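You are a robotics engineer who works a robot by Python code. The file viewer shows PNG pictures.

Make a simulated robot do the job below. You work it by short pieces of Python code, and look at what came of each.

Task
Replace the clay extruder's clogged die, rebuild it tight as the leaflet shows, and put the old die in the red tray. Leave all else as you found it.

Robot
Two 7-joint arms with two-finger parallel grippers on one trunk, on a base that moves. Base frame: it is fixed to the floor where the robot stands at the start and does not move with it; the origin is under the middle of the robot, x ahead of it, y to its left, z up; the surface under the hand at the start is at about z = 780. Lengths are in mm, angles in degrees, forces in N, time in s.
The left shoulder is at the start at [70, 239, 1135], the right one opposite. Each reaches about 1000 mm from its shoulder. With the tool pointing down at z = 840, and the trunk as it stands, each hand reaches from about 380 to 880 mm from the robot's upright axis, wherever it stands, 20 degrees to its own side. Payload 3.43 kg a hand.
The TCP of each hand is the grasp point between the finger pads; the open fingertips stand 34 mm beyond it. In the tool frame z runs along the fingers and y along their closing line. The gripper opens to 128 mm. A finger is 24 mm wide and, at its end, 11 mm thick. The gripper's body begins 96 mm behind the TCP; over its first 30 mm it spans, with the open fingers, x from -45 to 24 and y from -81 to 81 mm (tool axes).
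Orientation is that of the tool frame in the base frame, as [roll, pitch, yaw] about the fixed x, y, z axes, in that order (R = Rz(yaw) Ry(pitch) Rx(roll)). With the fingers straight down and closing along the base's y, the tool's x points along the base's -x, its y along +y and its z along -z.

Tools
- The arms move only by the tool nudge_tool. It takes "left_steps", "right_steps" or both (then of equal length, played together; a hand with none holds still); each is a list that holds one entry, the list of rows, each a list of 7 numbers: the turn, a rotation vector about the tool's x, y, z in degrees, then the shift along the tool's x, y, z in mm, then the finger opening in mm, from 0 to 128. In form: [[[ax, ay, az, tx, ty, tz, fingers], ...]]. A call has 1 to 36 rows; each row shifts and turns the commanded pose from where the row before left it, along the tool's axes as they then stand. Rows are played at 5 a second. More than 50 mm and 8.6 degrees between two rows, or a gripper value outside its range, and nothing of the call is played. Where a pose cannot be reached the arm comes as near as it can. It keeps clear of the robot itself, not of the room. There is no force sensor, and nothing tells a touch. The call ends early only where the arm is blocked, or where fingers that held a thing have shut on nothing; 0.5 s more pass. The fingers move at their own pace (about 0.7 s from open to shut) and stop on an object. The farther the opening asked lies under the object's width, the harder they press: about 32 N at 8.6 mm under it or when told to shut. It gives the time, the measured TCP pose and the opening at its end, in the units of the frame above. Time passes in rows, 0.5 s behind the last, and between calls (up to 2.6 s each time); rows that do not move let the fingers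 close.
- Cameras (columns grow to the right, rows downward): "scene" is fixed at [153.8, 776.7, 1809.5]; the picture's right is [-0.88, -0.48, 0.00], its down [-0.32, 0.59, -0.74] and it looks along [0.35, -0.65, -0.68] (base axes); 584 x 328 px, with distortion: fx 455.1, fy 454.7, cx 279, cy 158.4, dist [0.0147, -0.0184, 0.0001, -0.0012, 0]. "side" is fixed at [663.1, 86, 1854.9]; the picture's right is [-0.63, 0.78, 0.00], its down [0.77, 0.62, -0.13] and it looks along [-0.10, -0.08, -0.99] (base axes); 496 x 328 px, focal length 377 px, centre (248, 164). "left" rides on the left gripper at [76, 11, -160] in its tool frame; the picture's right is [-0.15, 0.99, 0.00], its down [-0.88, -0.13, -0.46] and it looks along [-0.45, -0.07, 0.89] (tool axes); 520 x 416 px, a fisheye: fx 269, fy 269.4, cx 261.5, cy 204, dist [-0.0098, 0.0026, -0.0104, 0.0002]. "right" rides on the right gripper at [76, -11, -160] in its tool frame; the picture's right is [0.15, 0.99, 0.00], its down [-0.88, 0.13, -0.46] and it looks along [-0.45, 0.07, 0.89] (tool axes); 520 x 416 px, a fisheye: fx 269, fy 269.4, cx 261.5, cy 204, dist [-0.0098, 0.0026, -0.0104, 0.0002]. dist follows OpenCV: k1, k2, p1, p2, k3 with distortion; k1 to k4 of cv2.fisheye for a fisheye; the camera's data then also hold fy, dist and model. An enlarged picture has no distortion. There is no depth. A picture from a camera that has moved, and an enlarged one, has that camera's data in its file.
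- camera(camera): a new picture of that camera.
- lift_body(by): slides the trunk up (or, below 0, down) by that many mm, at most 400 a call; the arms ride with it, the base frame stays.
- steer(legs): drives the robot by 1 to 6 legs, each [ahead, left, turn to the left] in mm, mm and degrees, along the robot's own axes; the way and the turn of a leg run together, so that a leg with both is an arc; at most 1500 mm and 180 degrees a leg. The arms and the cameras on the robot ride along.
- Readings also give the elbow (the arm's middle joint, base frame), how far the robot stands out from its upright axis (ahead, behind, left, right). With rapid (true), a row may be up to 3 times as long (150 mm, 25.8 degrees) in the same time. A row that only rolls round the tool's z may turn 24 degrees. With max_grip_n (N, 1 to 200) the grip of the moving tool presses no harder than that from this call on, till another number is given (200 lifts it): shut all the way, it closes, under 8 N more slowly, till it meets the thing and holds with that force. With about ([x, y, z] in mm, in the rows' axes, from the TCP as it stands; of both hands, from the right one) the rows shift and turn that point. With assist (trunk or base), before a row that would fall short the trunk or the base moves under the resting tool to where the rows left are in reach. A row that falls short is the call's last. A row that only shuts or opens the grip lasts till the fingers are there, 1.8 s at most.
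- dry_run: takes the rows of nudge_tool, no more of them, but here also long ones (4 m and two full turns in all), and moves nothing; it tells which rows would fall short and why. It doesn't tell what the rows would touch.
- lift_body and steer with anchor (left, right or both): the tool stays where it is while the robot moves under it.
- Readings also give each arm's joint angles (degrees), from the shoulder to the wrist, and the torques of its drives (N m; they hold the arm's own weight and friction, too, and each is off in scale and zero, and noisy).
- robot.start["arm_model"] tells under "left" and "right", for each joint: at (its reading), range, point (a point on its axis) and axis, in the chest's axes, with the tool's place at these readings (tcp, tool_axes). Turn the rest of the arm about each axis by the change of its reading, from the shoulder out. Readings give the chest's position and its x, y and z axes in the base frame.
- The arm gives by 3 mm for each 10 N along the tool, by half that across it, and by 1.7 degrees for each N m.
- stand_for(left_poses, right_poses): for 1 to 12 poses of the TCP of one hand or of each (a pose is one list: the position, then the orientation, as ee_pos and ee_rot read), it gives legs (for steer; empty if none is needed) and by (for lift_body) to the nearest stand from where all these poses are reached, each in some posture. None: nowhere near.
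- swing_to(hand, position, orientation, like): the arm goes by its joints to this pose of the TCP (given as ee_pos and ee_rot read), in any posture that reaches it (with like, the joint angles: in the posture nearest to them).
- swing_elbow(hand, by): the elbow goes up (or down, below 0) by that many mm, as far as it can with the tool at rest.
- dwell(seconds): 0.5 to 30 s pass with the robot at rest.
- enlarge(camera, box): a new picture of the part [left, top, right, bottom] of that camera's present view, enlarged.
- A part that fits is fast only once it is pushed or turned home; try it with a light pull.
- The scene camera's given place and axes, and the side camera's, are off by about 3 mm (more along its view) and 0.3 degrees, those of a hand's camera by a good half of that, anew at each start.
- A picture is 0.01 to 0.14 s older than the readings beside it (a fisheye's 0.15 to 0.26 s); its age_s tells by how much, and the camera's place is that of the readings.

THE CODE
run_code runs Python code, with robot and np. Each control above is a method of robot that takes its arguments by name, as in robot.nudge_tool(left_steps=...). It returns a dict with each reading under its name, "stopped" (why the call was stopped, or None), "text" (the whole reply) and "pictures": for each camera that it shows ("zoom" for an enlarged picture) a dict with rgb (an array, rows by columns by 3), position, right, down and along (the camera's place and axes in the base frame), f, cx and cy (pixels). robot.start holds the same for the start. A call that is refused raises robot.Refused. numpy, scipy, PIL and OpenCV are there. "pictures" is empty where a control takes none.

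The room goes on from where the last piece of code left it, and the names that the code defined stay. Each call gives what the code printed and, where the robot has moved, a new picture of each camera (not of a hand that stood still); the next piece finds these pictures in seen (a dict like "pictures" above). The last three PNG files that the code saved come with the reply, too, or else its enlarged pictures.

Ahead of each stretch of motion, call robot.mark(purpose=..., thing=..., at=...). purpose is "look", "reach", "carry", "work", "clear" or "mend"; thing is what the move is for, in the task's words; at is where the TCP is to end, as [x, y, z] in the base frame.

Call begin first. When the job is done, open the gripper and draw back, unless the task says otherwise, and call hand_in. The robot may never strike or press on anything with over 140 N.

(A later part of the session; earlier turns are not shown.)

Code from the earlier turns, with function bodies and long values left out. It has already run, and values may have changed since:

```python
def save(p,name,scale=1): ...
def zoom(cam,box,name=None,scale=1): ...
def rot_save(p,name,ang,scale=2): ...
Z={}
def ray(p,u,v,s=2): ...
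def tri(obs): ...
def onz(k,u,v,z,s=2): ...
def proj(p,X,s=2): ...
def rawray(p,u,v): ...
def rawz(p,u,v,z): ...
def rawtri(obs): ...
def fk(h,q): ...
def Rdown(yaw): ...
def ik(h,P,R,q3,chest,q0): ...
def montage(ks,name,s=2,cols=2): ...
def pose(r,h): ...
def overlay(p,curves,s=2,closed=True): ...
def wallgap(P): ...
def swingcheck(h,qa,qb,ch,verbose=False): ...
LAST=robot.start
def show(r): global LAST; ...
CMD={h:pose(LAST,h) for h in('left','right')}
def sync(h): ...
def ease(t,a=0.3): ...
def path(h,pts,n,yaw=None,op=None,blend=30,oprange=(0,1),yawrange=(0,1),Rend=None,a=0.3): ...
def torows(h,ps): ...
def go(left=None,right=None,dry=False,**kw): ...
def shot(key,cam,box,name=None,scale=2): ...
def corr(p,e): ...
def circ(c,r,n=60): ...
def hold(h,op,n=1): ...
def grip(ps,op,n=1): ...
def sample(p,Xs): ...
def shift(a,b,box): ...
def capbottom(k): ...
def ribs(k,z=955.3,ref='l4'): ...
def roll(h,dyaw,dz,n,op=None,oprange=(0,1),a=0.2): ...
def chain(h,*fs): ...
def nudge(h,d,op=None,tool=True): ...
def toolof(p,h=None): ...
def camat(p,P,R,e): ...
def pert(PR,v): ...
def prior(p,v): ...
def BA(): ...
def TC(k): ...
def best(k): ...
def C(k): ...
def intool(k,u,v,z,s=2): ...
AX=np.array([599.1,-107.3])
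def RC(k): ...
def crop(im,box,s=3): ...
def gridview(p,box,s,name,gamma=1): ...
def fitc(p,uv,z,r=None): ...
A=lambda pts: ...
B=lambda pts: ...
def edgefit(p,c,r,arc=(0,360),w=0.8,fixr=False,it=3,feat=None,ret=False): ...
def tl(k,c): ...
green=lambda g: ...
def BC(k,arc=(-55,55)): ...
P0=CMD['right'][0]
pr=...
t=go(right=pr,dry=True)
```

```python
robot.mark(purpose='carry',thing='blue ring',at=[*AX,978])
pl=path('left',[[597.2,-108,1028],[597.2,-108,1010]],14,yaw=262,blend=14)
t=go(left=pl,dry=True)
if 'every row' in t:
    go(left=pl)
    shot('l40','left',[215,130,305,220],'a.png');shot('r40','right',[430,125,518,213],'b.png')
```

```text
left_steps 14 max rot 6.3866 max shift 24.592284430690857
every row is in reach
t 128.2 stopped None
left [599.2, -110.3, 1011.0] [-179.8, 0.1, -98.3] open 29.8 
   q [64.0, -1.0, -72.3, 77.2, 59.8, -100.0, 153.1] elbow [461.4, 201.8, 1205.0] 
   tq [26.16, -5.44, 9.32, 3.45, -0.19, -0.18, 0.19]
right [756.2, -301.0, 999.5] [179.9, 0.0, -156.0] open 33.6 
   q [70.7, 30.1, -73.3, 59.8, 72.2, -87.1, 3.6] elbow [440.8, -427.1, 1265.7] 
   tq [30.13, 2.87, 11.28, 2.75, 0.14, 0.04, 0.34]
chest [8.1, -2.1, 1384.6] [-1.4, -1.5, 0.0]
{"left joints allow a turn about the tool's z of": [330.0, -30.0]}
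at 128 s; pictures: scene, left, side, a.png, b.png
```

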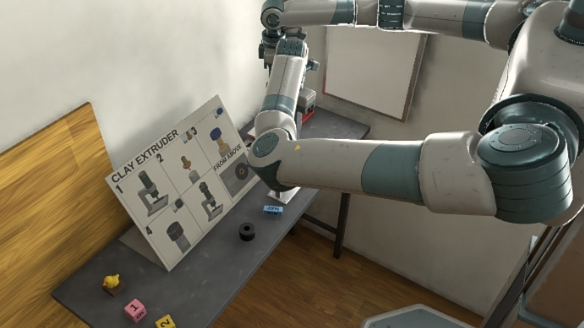

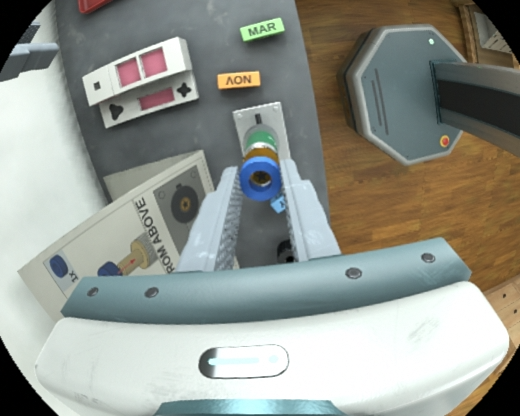

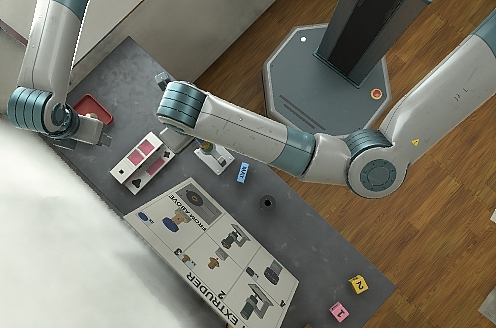

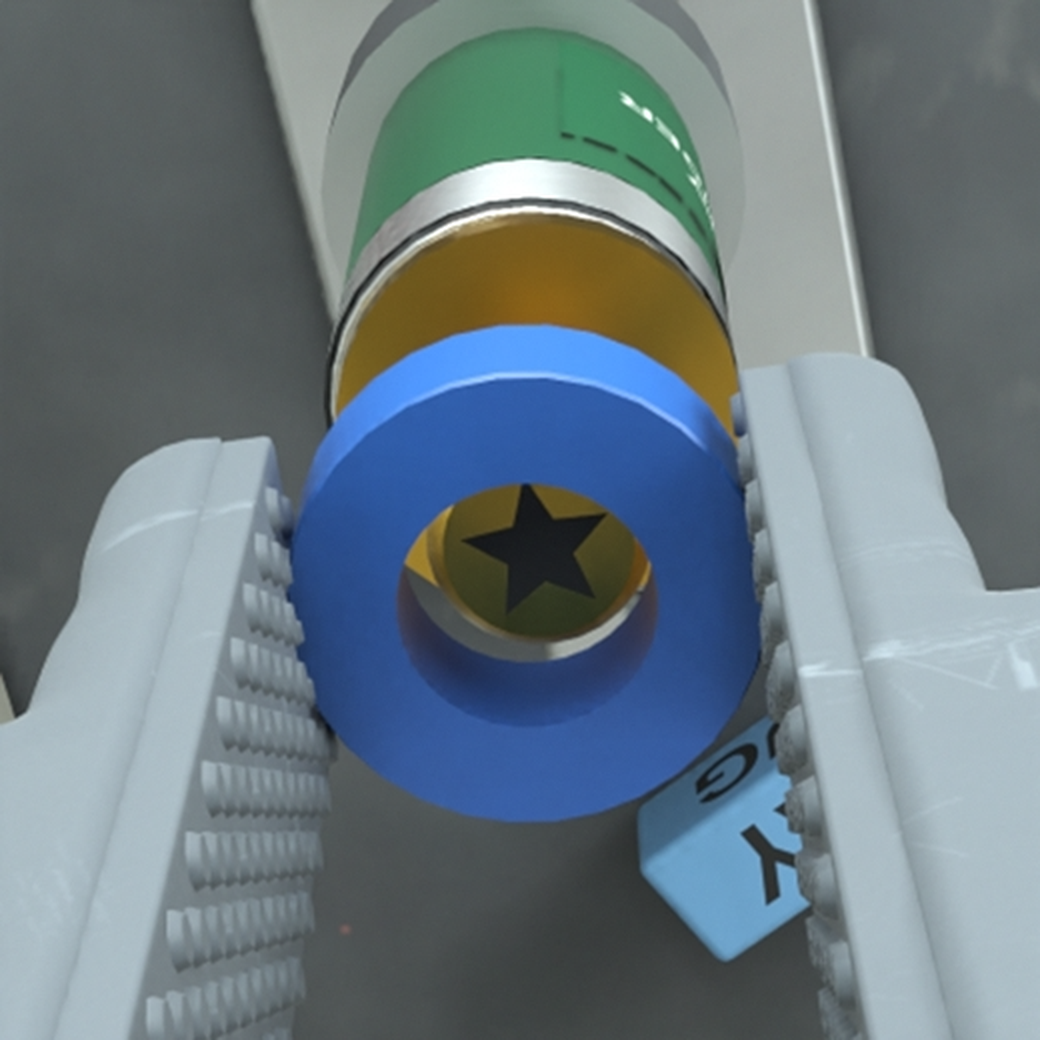

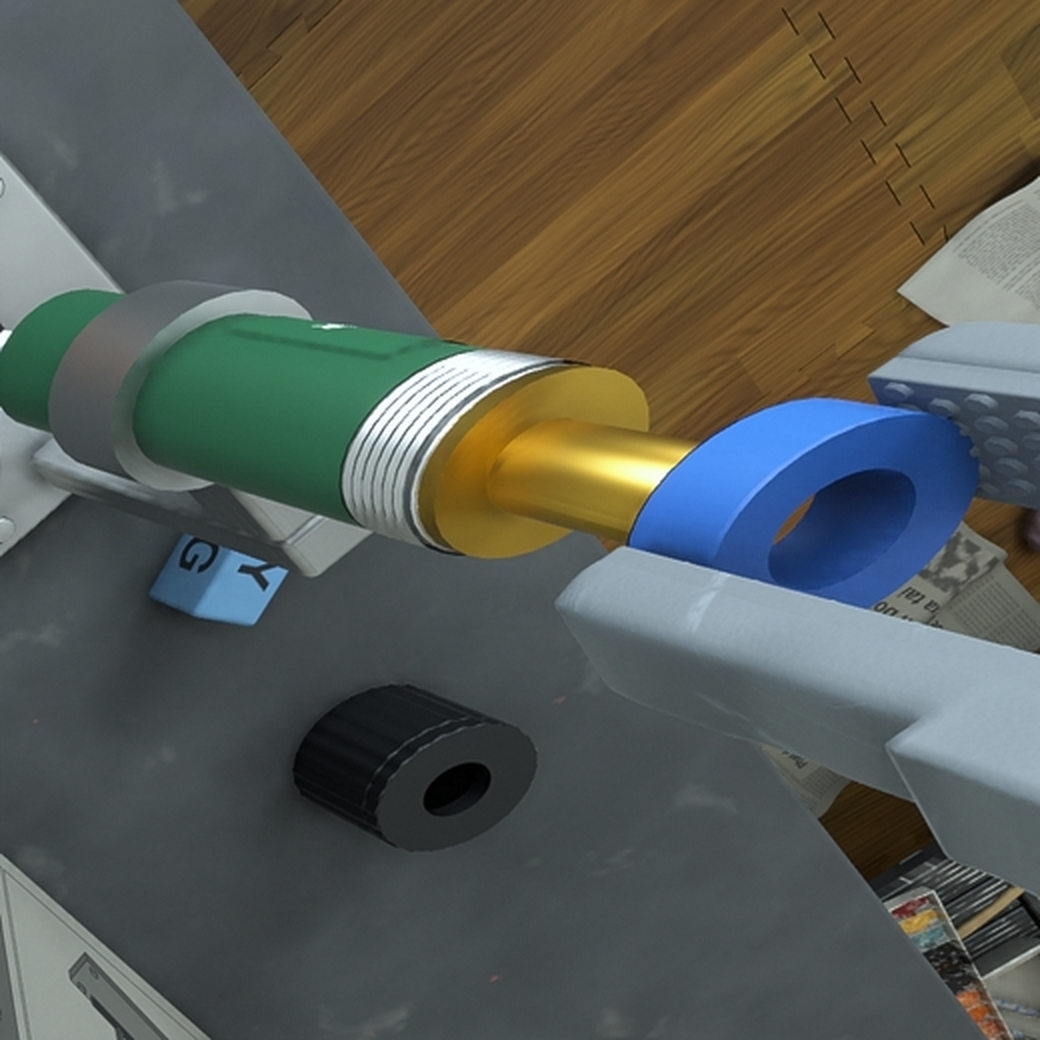

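```python
def RC2(k):
    s=shift(Z['r39'],Z[k],(20,130,170,250));p=dict(BC('r39'));p['rgb']=Z[k]['rgb'];p['cx']+=s[0];p['cy']+=s[1];return p
pl_=BC('l40');pr_=BC('r40');print(pl_['reg'],pr_['reg'])
tipn,res=tri([(pl_,539,552),(BC('r39'),731,500)]);print('tip',tipn,res)
rc,res=tri([(pl_,528,606),(pr_,841,528)]);print('ring top',rc,res)
print(edgefit(pl_,rc,8.7,arc=(-70,70),w=.6),edgefit(pl_,rc,15.8,arc=[(-60,60),(130,230)],w=.6))
zt=best('l40')[0][2]-26.3;print(zt,onz(pl_,528,606,zt),onz(pl_,539,552,968.3))
print('l24 ref',intool('l24',392/.75,334/.75,968.3),intool('l24',525,438,best('l24')[0][2]-26.3))
```

```text
(array([-0.94,  1.09]), 0.04) (array([-0.83, -1.3 ]), 0.04)
tip [ 598.68 -106.33  967.82] [0.18 0.18]
ring top [ 598.77 -108.56  983.2 ] [0.17 0.17]
(array([ 599.1 , -108.22,  983.2 ]), 8.74, 0.03) (array([ 599. , -108.3,  983.2]), 15.83, 0.03)
984.1957920501101 [ 598.79 -108.84  984.2 ] [ 598.77 -106.39  968.3 ]
l24 ref [ 0.63 -0.21 23.94] [ 0.52  0.03 26.3 ]
at 128 s; pictures: none, as the robot has not moved
```

```python
go(left=chain('left',lambda:nudge('left',[-0.25,1.7,-1],tool=False),lambda:nudge('left',[0,0.2,-2],tool=False)))
shot('l41','left',[215,130,305,220],'a.png');shot('r41','right',[430,125,518,213],'b.png')
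```

```text
t 129.6 stopped None
left [598.5, -104.9, 1007.1] [-179.8, 0.1, -98.3] open 29.8 
   q [63.7, -0.5, -72.3, 77.7, 59.7, -99.9, 153.0] elbow [459.1, 202.5, 1202.2] 
   tq [27.1, -5.93, 9.57, 3.89, -0.08, -0.1, 0.1]
right [756.1, -301.0, 999.5] [179.9, -0.1, -156.0] open 33.6 
   q [70.7, 30.1, -73.3, 59.8, 72.2, -87.1, 3.6] elbow [440.8, -427.1, 1265.7] 
   tq [30.25, 2.8, 11.15, 2.57, 0.16, 0.07, 0.33]
chest [8.1, -1.9, 1384.6] [-1.4, -1.5, 0.0]
{"left joints allow a turn about the tool's z of": [330.0, -30.0]}
at 130 s; pictures: scene, left, side, a.png, b.png
```

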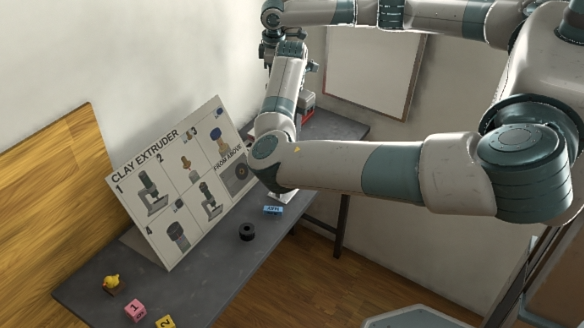

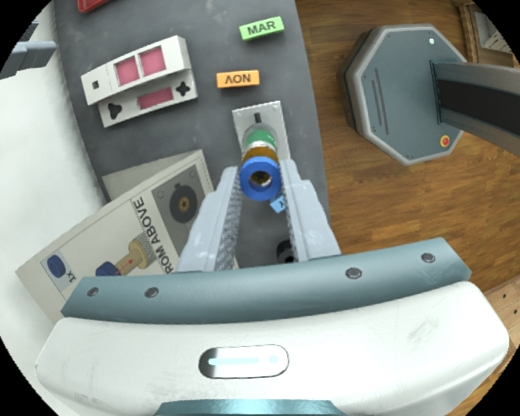

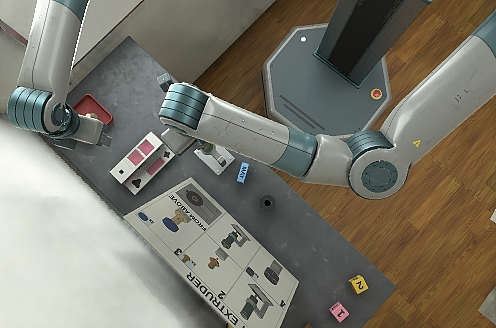

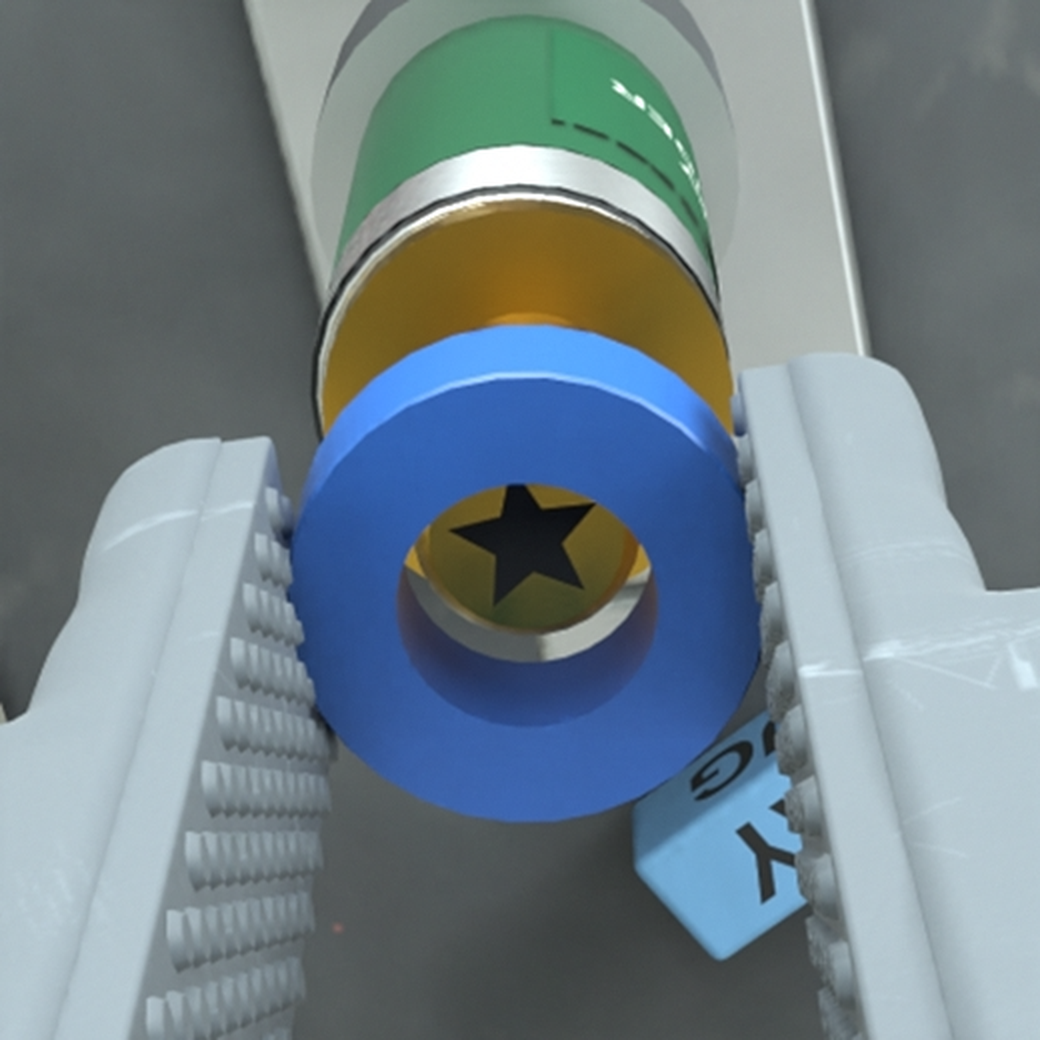

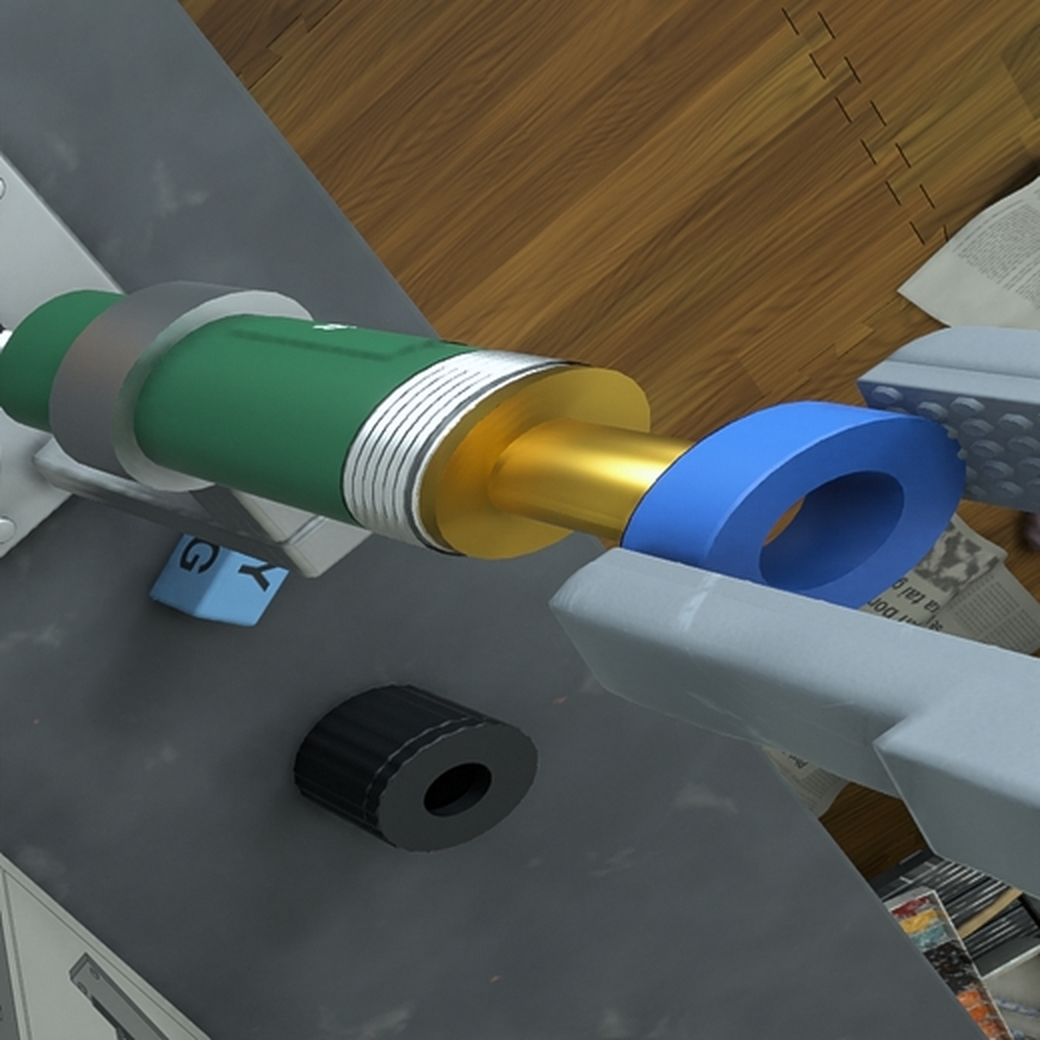

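```python
pl_=BC('l41');pr_=BC('r41')
tipn,res=tri([(pl_,527,543),(BC('r39'),731,500)]);print('tip',tipn,res)
rc,res=tri([(pl_,528,606),(pr_,831,530)]);print('ring top',rc,res)
d=(tipn-rc)[:2];print(d)
if np.linalg.norm(d)<1.3:
    go(left=chain('left',lambda:nudge('left',[*(d*0.9),-0.7],tool=False),lambda:roll('left',0,-7,3)))
    shot('l42','left',[215,130,305,220]);shot('r42','right',[430,125,518,213]);montage(['l42','r42'],'a.png',1.5)
```

```text
tip [ 598.68 -106.44  967.88] [0.14 0.14]
ring top [ 598.49 -106.92  981.  ] [0.01 0.01]
[0.19 0.48]
t 130.6 stopped None
left [597.9, -104.4, 1005.8] [-179.7, 0.0, -98.3] open 29.9 
   q [63.5, -0.6, -72.4, 77.5, 59.4, -99.7, 152.7] elbow [457.1, 204.4, 1203.1] 
   tq [21.69, -7.12, 5.61, 1.15, -0.17, 0.68, 0.06]
right [755.5, -300.6, 999.5] [-180.0, 0.0, -156.0] open 33.6 
   q [70.7, 30.1, -73.3, 59.6, 72.2, -87.1, 3.5] elbow [437.5, -429.0, 1269.2] 
   tq [29.63, 2.43, 11.14, 2.32, 0.18, 0.14, 0.27]
chest [4.4, -1.5, 1384.6] [-1.4, -1.5, 0.0]
{"left joints allow a turn about the tool's z of": [330.0, -30.0]}
at 131 s; pictures: scene, side, a.png
```

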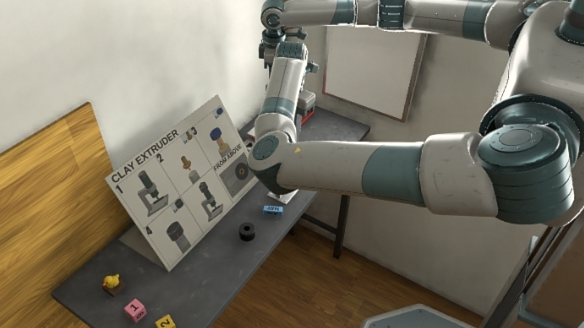

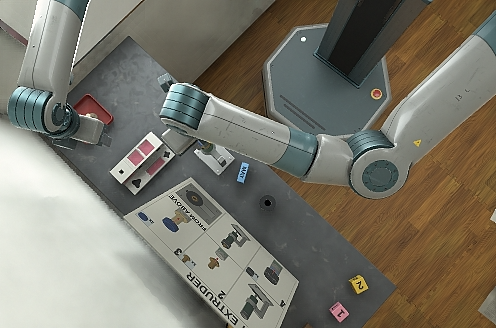

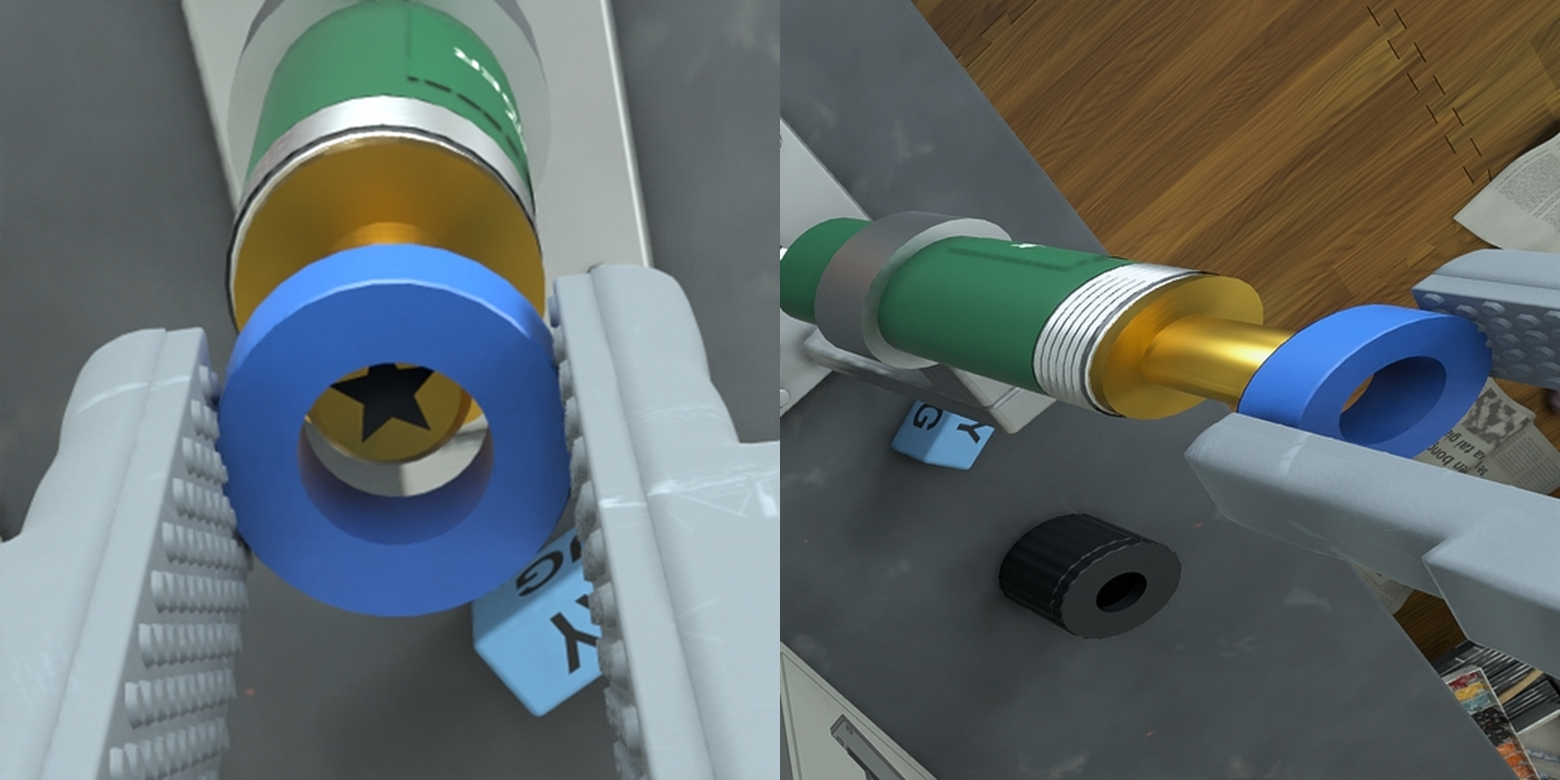

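```python
pl_=BC('l42');pr_=BC('r42')
tipn,res=tri([(pl_,509,517),(BC('r39'),731,500)]);print('tip',tipn,res)
rc,res=tri([(pl_,528,606),(pr_,(1393-780)/.75,400/.75)]);print('ring top',rc,res,(tipn-rc)[:2])
robot.mark(purpose='mend',thing='blue ring',at=[*AX,1007])
go(left=chain('left',lambda:nudge('left',[0,0,4],tool=False),lambda:nudge('left',[0.2,-0.6,3.7],tool=False)))
shot('l43','left',[215,130,305,220],'a.png');shot('r43','right',[430,125,518,213],'b.png')
```

```text
tip [ 598.97 -107.41  968.59] [0.04 0.04]
ring top [ 598.27 -104.81  979.01] [0.12 0.12] [ 0.69 -2.6 ]
t 131.5 stopped None
left [598.9, -105.4, 1006.8] [-179.8, 0.1, -98.3] open 29.9 
   q [63.6, -0.7, -72.2, 77.5, 59.4, -99.9, 152.8] elbow [458.9, 204.5, 1202.0] 
   tq [27.49, -6.07, 9.69, 2.82, -0.08, -0.24, 0.03]
right [755.2, -300.9, 999.6] [-180.0, 0.0, -156.0] open 33.6 
   q [70.7, 30.2, -73.3, 59.8, 72.2, -87.2, 3.6] elbow [436.4, -427.2, 1263.0] 
   tq [30.01, 2.44, 11.3, 2.92, 0.22, 0.12, 0.31]
chest [5.9, -1.8, 1384.1] [-1.4, -1.5, 0.0]
{"left joints allow a turn about the tool's z of": [330.0, -30.0]}
at 131 s; pictures: scene, side, a.png, b.png
```

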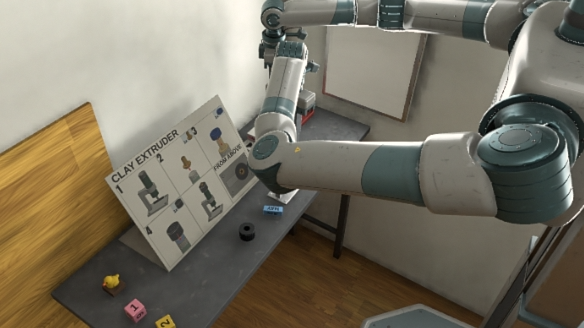

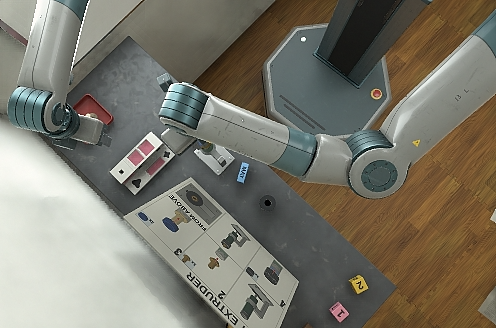

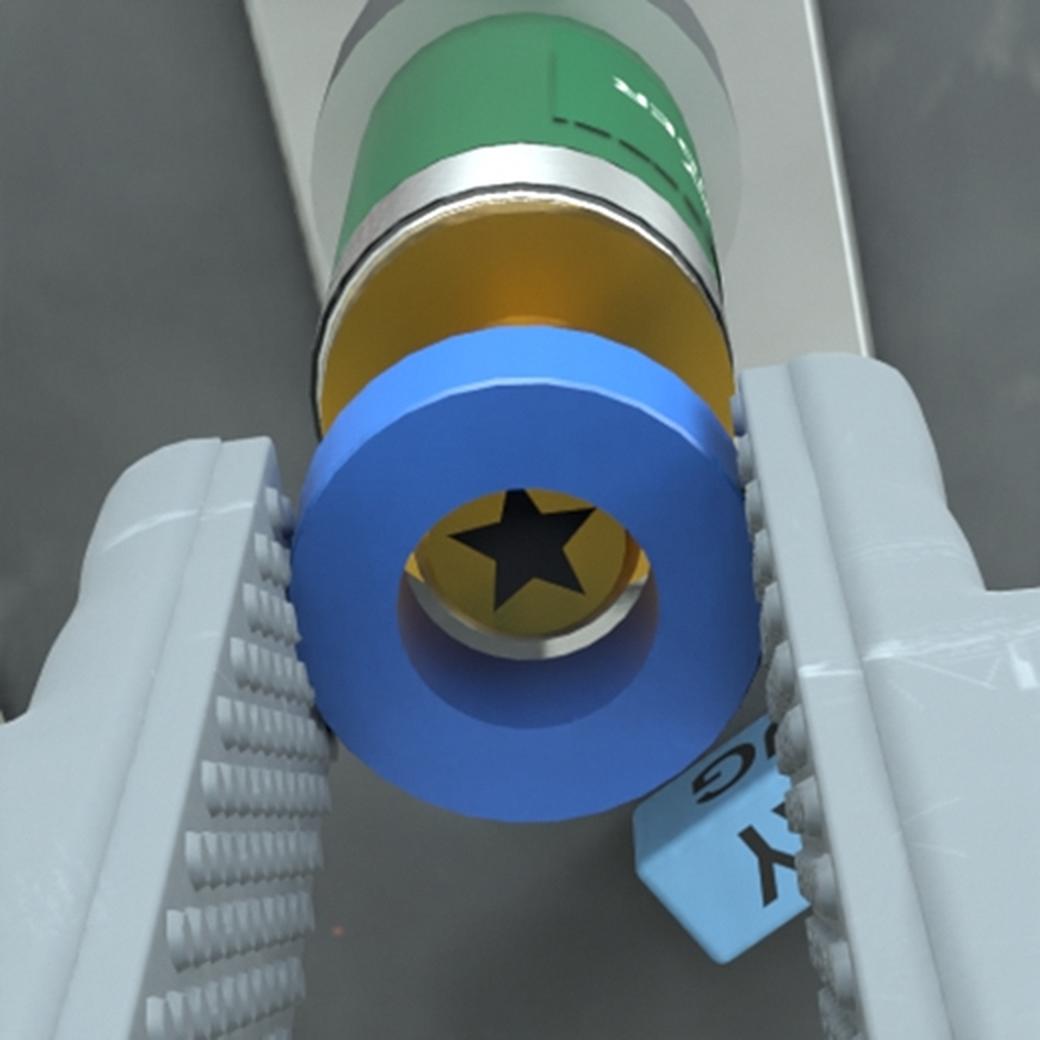

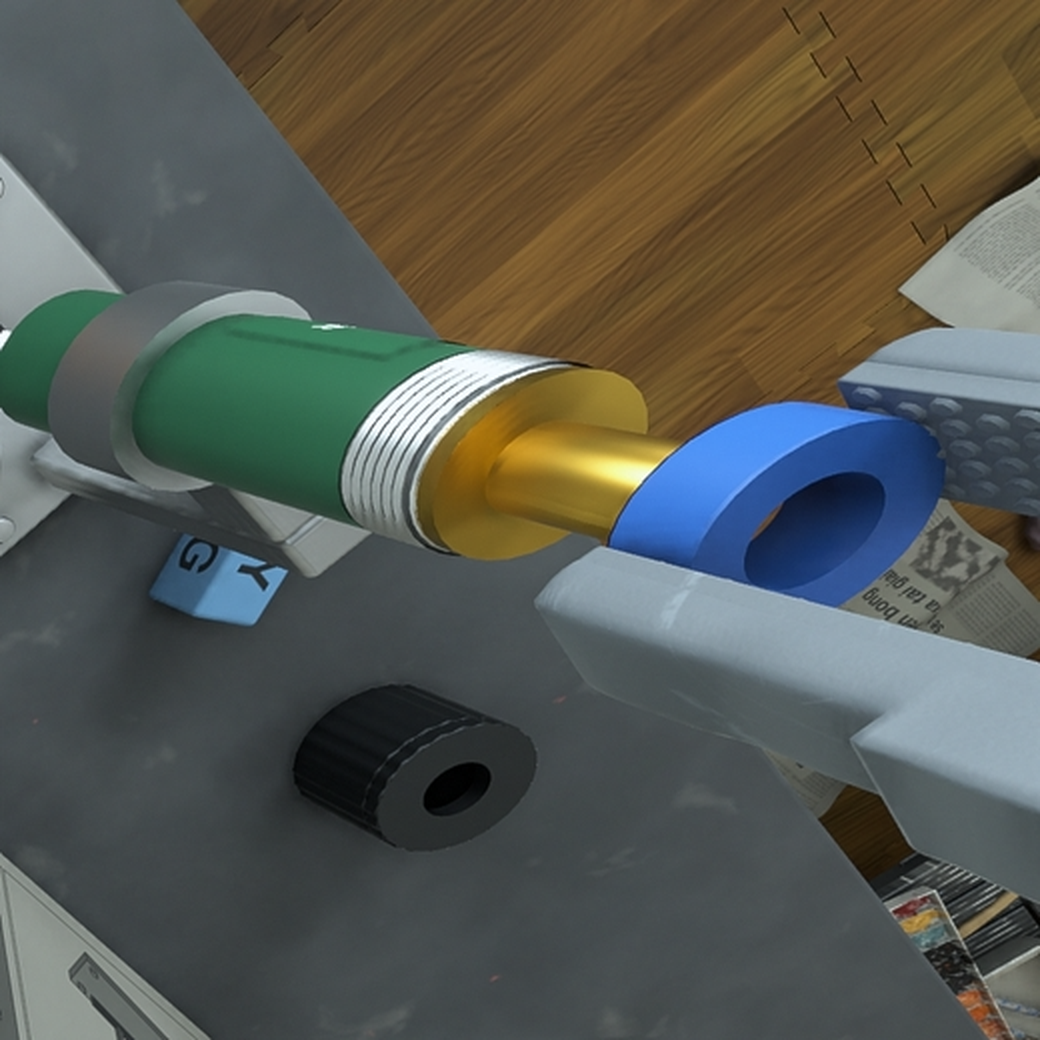

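```python
shot('l44','left',[215,130,305,220],'a.png');shot('r44','right',[430,125,518,213],'b.png')
print(shift(Z['l43'],Z['l44'],(200,60,340,150)),shift(Z['r43'],Z['r44'],(360,215,470,290)))
for k in('43','44'):
    pl_=BC('l'+k);pr_=BC('r'+k)
    tipn,res=tri([(pl_,527,548),(BC('r39'),731,500)]);print('tip',tipn,res,onz(pl_,527,548,968.3))
    rc,res=tri([(pl_,528,609),(pr_,815,530)]);print('ring top',rc,res,(tipn-rc)[:2])
    print('flange',edgefit(pl_,[*AX,941],15.8,arc=(-60,60),w=.6,feat=lambda g:np.log(g[:,2]+20)),edgefit(pr_,[*AX,941],15.8,arc=[(95,140),(215,260)],w=1,fixr=True))
```

```text
[-0. -0.] [ 0.08 -0.09]
tip [ 598.75 -106.05  967.73] [0.36 0.36] [ 598.99 -106.03  968.3 ]
ring top [ 598.73 -105.96  978.99] [0.25 0.25] [ 0.03 -0.09]
flange (array([ 598.58, -107.63,  941.  ]), 15.65, 0.03) (array([ 598.7, -106.3,  941. ]), 15.8, 0.06)
tip [ 598.75 -106.05  967.73] [0.36 0.36] [ 598.98 -106.02  968.3 ]
ring top [ 598.72 -105.96  978.99] [0.26 0.26] [ 0.03 -0.09]
flange (array([ 598.56, -107.67,  941.  ]), 15.62, 0.03) (array([ 598.7, -106.3,  941. ]), 15.8, 0.06)
at 131 s; pictures: a.png, b.png
```

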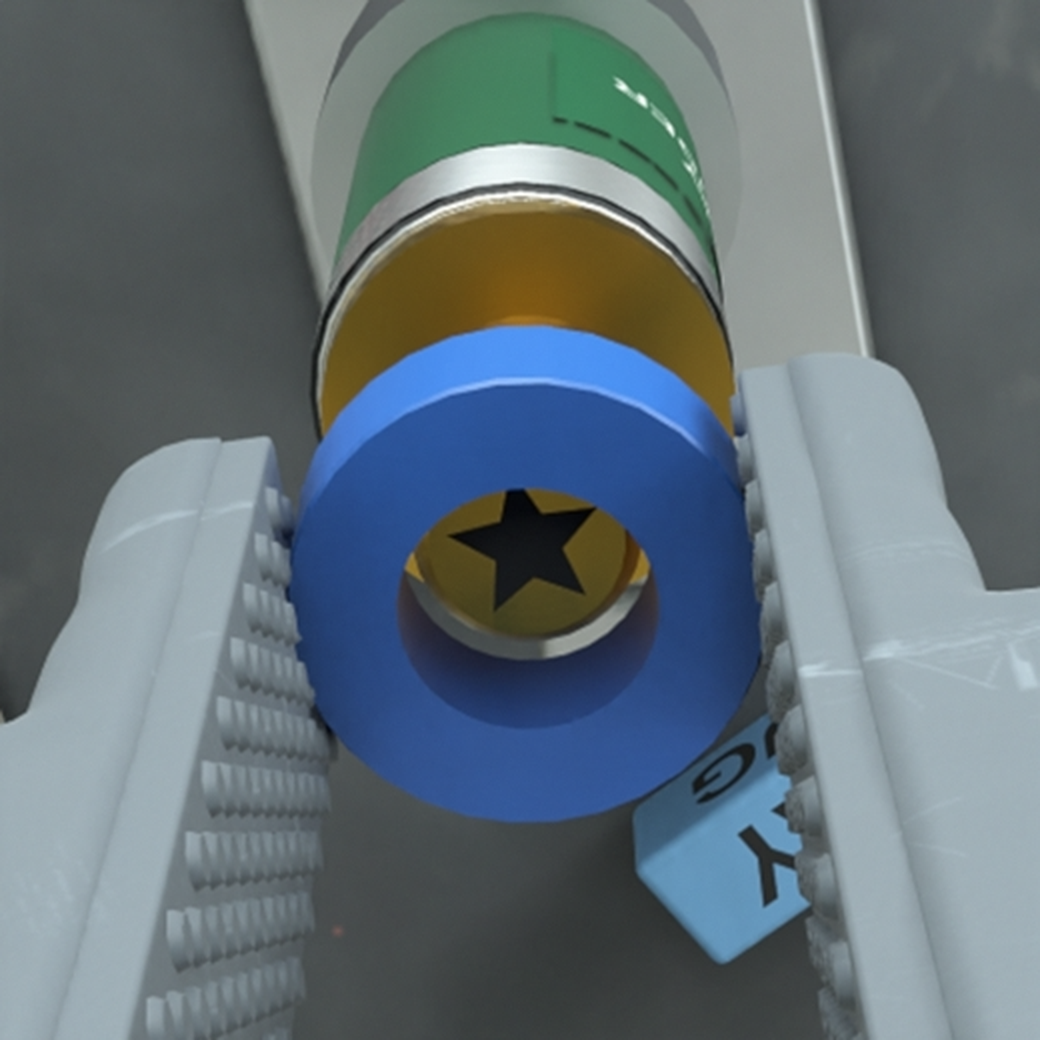

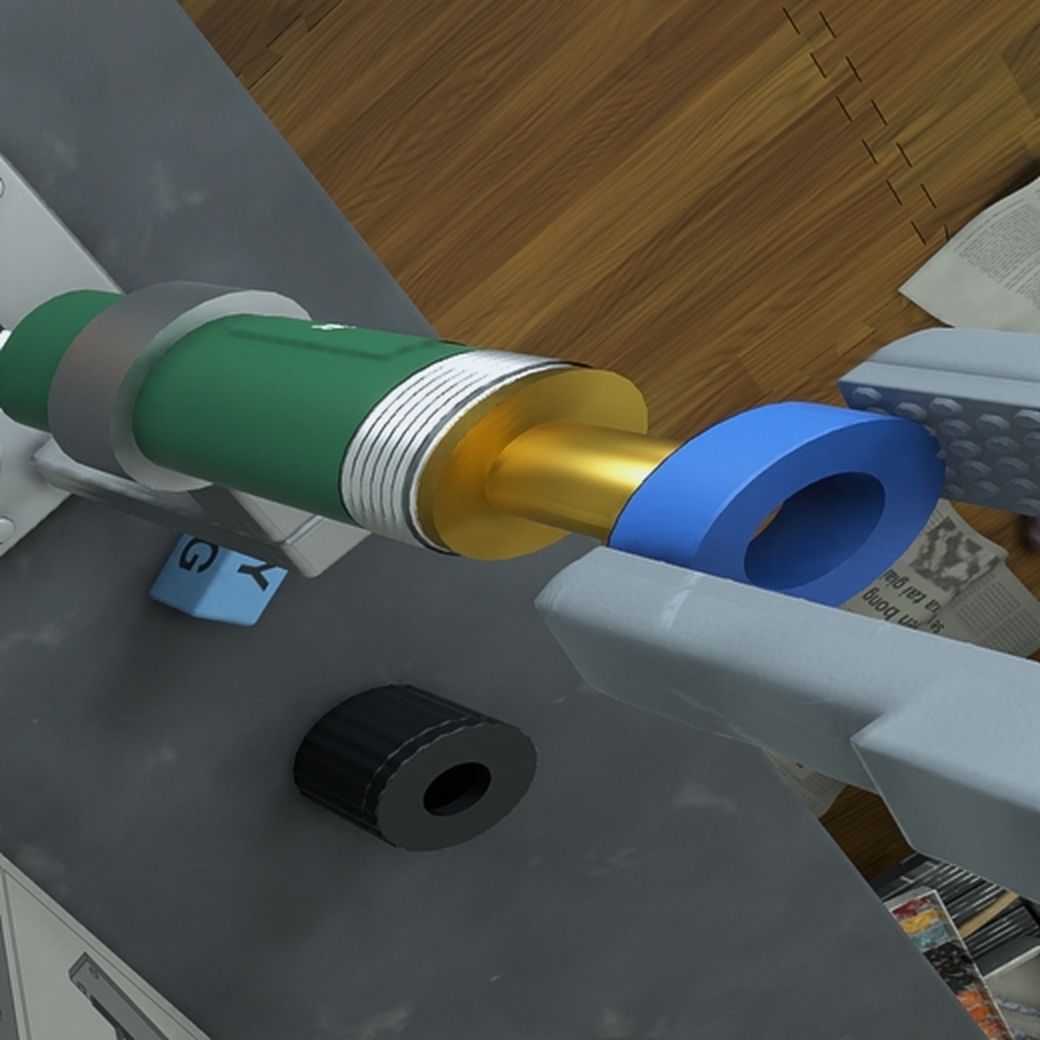

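```python
robot.mark(purpose='carry',thing='blue ring',at=[*AX,978])
go(left=chain('left',lambda:nudge('left',[0.15,-0.45,-0.8],tool=False),lambda:nudge('left',[0,-0.2,-1.1],tool=False),lambda:nudge('left',[0,0,-1.4],tool=False)))
shot('l45','left',[215,130,305,220]);shot('r45','right',[430,125,518,213]);montage(['l45','r45'],'a.png',1.5);print(CMD['left'][0])
```

```text
t 132.6 stopped None
left [599.0, -105.6, 1003.9] [-179.9, 0.1, -98.3] open 29.9 
   q [63.4, -0.8, -72.3, 77.2, 59.2, -99.7, 152.7] elbow [457.3, 201.3, 1203.1] 
   tq [26.71, -4.96, 8.87, 3.43, -0.21, -0.06, 0.15]
right [755.4, -300.7, 999.3] [179.9, -0.1, -156.0] open 33.6 
   q [70.7, 30.1, -73.3, 59.8, 72.2, -87.2, 3.6] elbow [439.3, -427.4, 1266.2] 
   tq [29.89, 3.12, 11.4, 2.95, 0.13, 0.04, 0.35]
chest [6.2, -1.9, 1384.1] [-1.4, -1.5, 0.0]
{"left joints allow a turn about the tool's z of": [330.0, -30.0]}
[ 597.47 -106.92 1003.7 ]
at 133 s; pictures: scene, left, side, a.png
```

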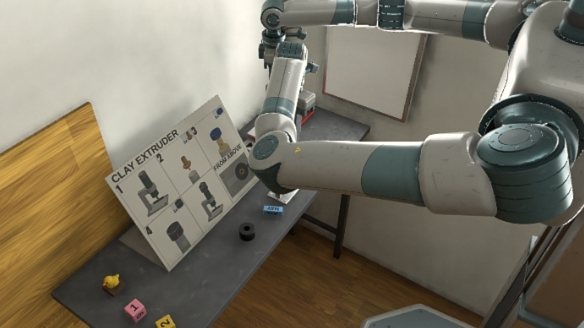

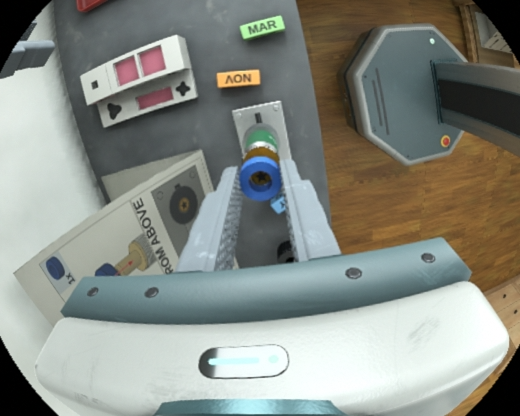

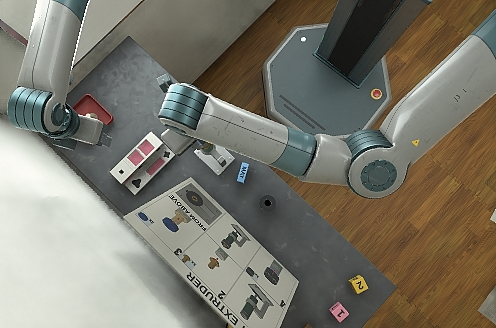

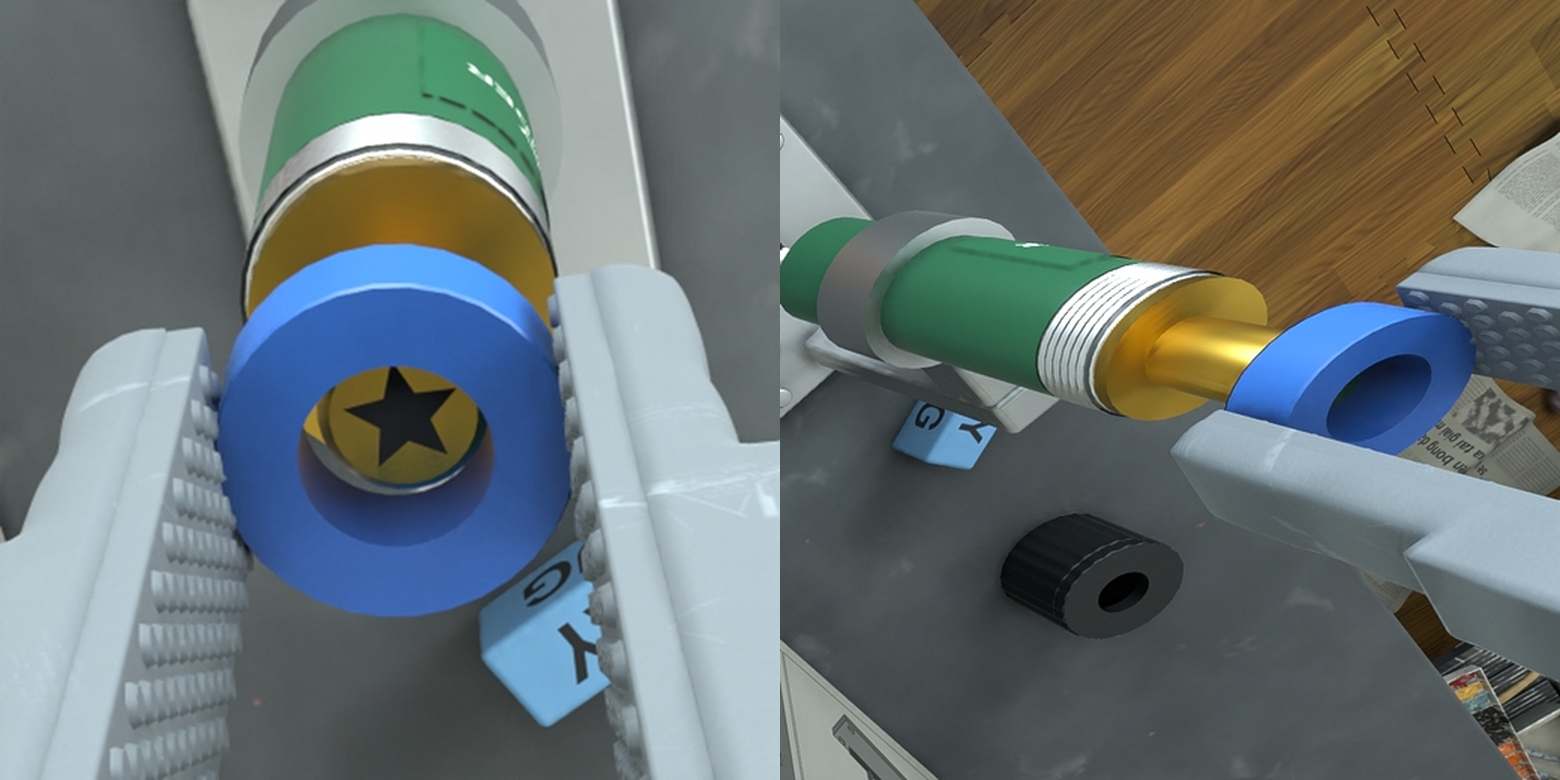

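```python
go(left=chain('left',lambda:nudge('left',[-0.3,0,-1.5],tool=False),lambda:nudge('left',[0,0,-2.5],tool=False),lambda:nudge('left',[0,-0.2,-2.5],tool=False)))
if LAST['left_ee_pos'][2]<CMD['left'][0][2]+2:
    go(left=path('left',[CMD['left'][0]*[1,1,0]+[0,-0.3,977.2]],5))
shot('l46','left',[215,130,305,220]);shot('r46','right',[430,125,518,213]);montage(['l46','r46'],'a.png',1.5);print(CMD['left'][0])
```

```text
t 133.5 stopped None
left [599.3, -107.4, 997.9] [-179.9, 0.1, -98.3] open 29.9 
   q [63.0, -0.8, -72.5, 76.7, 58.9, -99.2, 152.4] elbow [456.0, 204.3, 1196.6] 
   tq [26.51, -5.85, 9.06, 3.35, -0.26, -0.01, 0.06]
right [755.4, -300.7, 999.3] [179.9, -0.1, -156.0] open 33.6 
   q [70.7, 30.1, -73.3, 59.8, 72.2, -87.2, 3.6] elbow [439.3, -427.4, 1266.2] 
   tq [30.16, 2.98, 11.21, 3.11, 0.19, 0.01, 0.3]
chest [6.3, -2.0, 1384.1] [-1.4, -1.5, 0.0]
{"left joints allow a turn about the tool's z of": [330.0, -30.0]}
t 134.8 stopped None
left [599.0, -107.3, 978.9] [-179.8, 0.1, -98.3] open 29.9 
   q [61.7, -1.0, -73.2, 75.4, 57.6, -97.6, 151.6] elbow [451.4, 201.2, 1192.9] 
   tq [25.17, -5.15, 8.03, 3.75, -0.02, -0.19, 0.16]
right [755.4, -300.7, 999.4] [179.9, 0.0, -156.0] open 33.6 
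   q [70.7, 30.1, -73.3, 59.8, 72.2, -87.1, 3.6] elbow [439.3, -427.4, 1266.2] 
   tq [29.97, 2.74, 11.06, 2.79, 0.18, 0.03, 0.31]
chest [6.2, -1.9, 1384.1] [-1.4, -1.5, 0.0]
{"left joints allow a turn about the tool's z of": [330.0, -40.0]}
[ 597.17 -107.42  977.2 ]
at 135 s; pictures: scene, left, side, a.png
```

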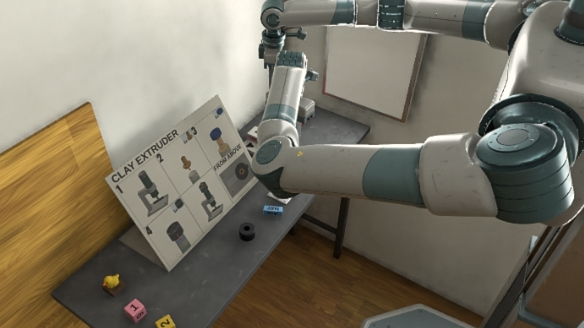

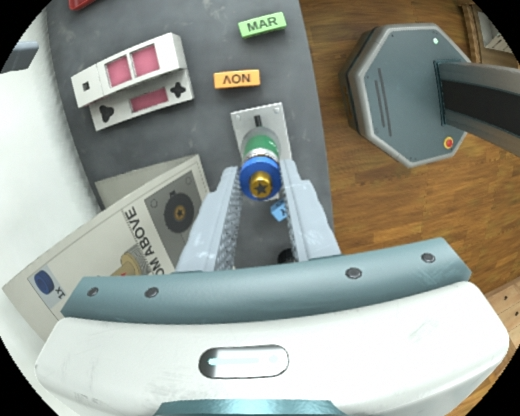

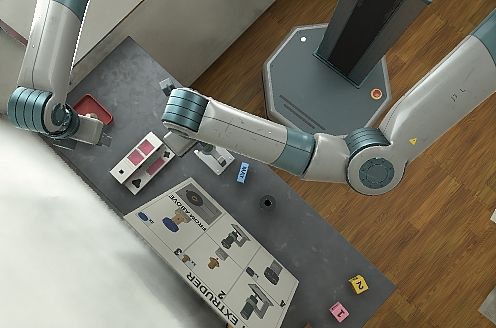

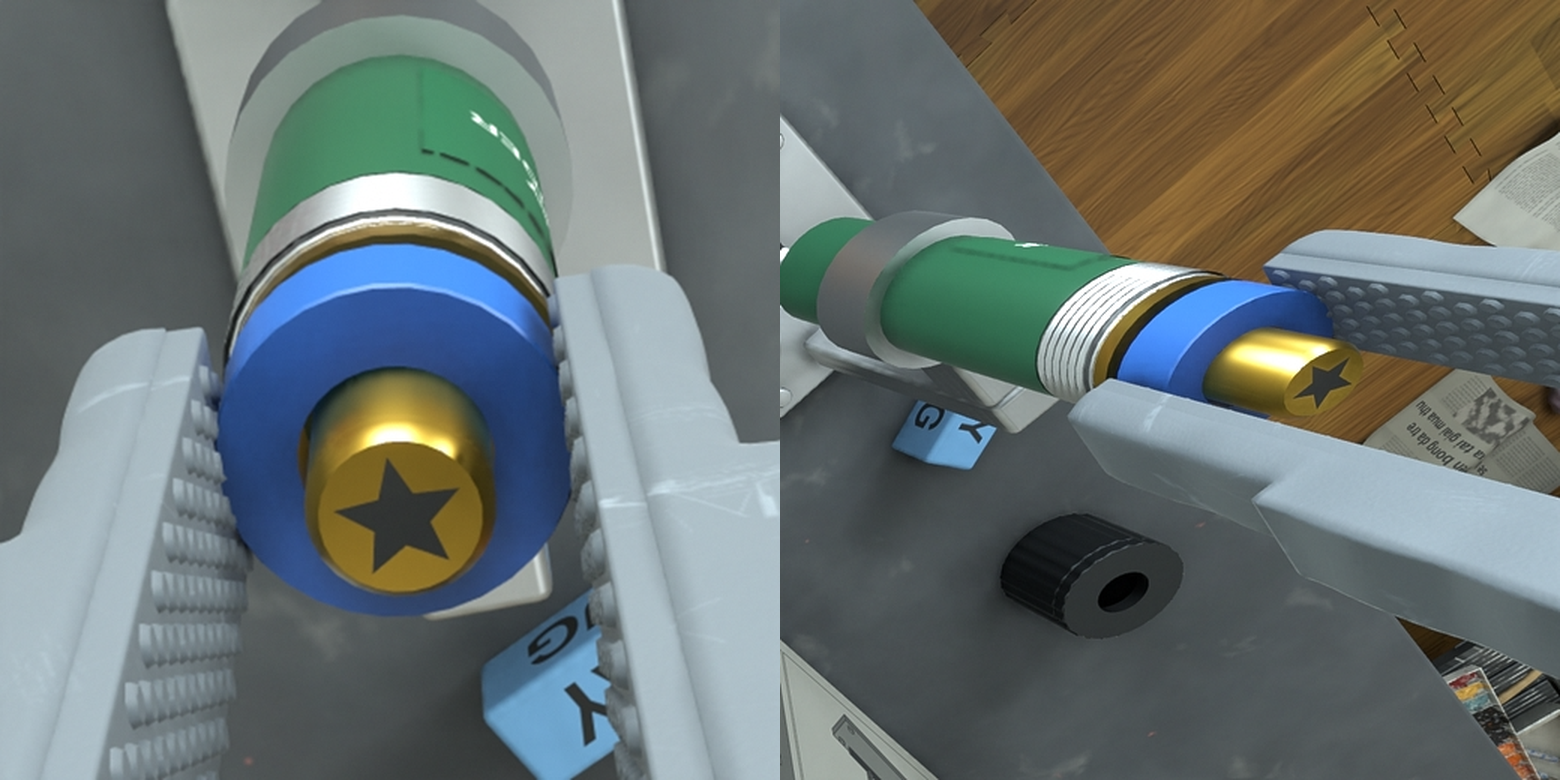

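```python
robot.mark(purpose='clear',thing='blue ring',at=[*AX,1030])
go(left=chain('left',lambda:nudge('left',[-0.3,-0.7,-0.4],tool=False),lambda:hold('left',48)))
shot('l47','left',[215,130,305,220]);shot('r47','right',[430,125,518,213])
robot.mark(purpose='reach',thing='extruder cap',at=[611,110,818])
P0=CMD['left'][0]
pl=path('left',[[P0[0],P0[1],1036],[609,70,990],[609,111.5,880],[609,111.5,818.5]],17,yaw=262,op=60,blend=[20,60,30],oprange=(.2,.6))
t=go(left=pl,dry=True)
for p in pl[:6]+pl[-5:]: print(p[0])
if 'every row' in t:
    go(left=pl)
    shot('l48','left',[185,120,335,270],'b.png');shot('r48','right',[430,125,518,213]);shot('s48','side',[165,122,248,177]);shot('sc48','scene',[240,130,337,185])
    montage(['l47','r48'],'a.png',1.5);montage(['s48','sc48','s20','sc20b'],'c.png',1.5)
```

```text
t 135.4 stopped None
left [599.0, -108.5, 978.6] [-179.8, 0.2, -98.3] open 48.0 
   q [61.6, -1.1, -73.3, 75.3, 57.4, -97.6, 151.5] elbow [451.4, 201.2, 1192.9] 
   tq [26.53, -7.01, 8.53, 4.09, -0.14, -0.13, 0.22]
right [757.0, -301.8, 999.3] [179.9, -0.1, -156.0] open 33.6 
   q [70.7, 30.1, -73.3, 59.8, 72.2, -87.1, 3.6] elbow [438.0, -425.3, 1265.2] 
   tq [30.48, 3.25, 11.17, 3.16, 0.18, -0.08, 0.36]
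chest [6.4, -2.0, 1384.0] [-1.4, -1.5, 0.0]
{"left joints allow a turn about the tool's z of": [330.0, -40.0]}
left_steps 17 max rot 0.0 max shift 33.888849856848196
every row is in reach
[ 596.87 -108.12  980.12]
[ 596.87 -108.12  990.09]
[ 596.87 -108.12 1006.7 ]
[ 597.14 -104.13 1029.02]
[ 599.09  -75.55 1027.59]
[ 601.32  -42.84 1019.14]
[609.   110.09 871.6 ]
[609.  111.5 848.4]
[609.   111.5  831.79]
[609.   111.5  821.82]
[609.  111.5 818.5]
t 139.2 stopped None
left [612.4, 113.1, 819.2] [180.0, -0.1, -98.5] open 58.0 
   q [49.9, 21.0, -74.1, 77.2, 53.8, -81.2, 135.1] elbow [388.5, 364.3, 1128.7] 
   tq [24.86, -0.84, 8.44, 3.27, -0.18, -0.03, -0.02]
right [756.8, -301.4, 999.7] [-180.0, -0.1, -156.0] open 33.6 
   q [70.7, 30.1, -73.3, 59.7, 72.2, -87.1, 3.6] elbow [435.8, -429.2, 1264.8] 
   tq [30.18, 2.44, 11.49, 2.55, 0.17, 0.05, 0.36]
chest [6.3, -1.4, 1384.2] [-1.4, -1.5, 0.0]
{"left joints allow a turn about the tool's z of": [320.0, -80.0]}
at 139 s; pictures: scene, left, side, b.png, a.png, c.png
```

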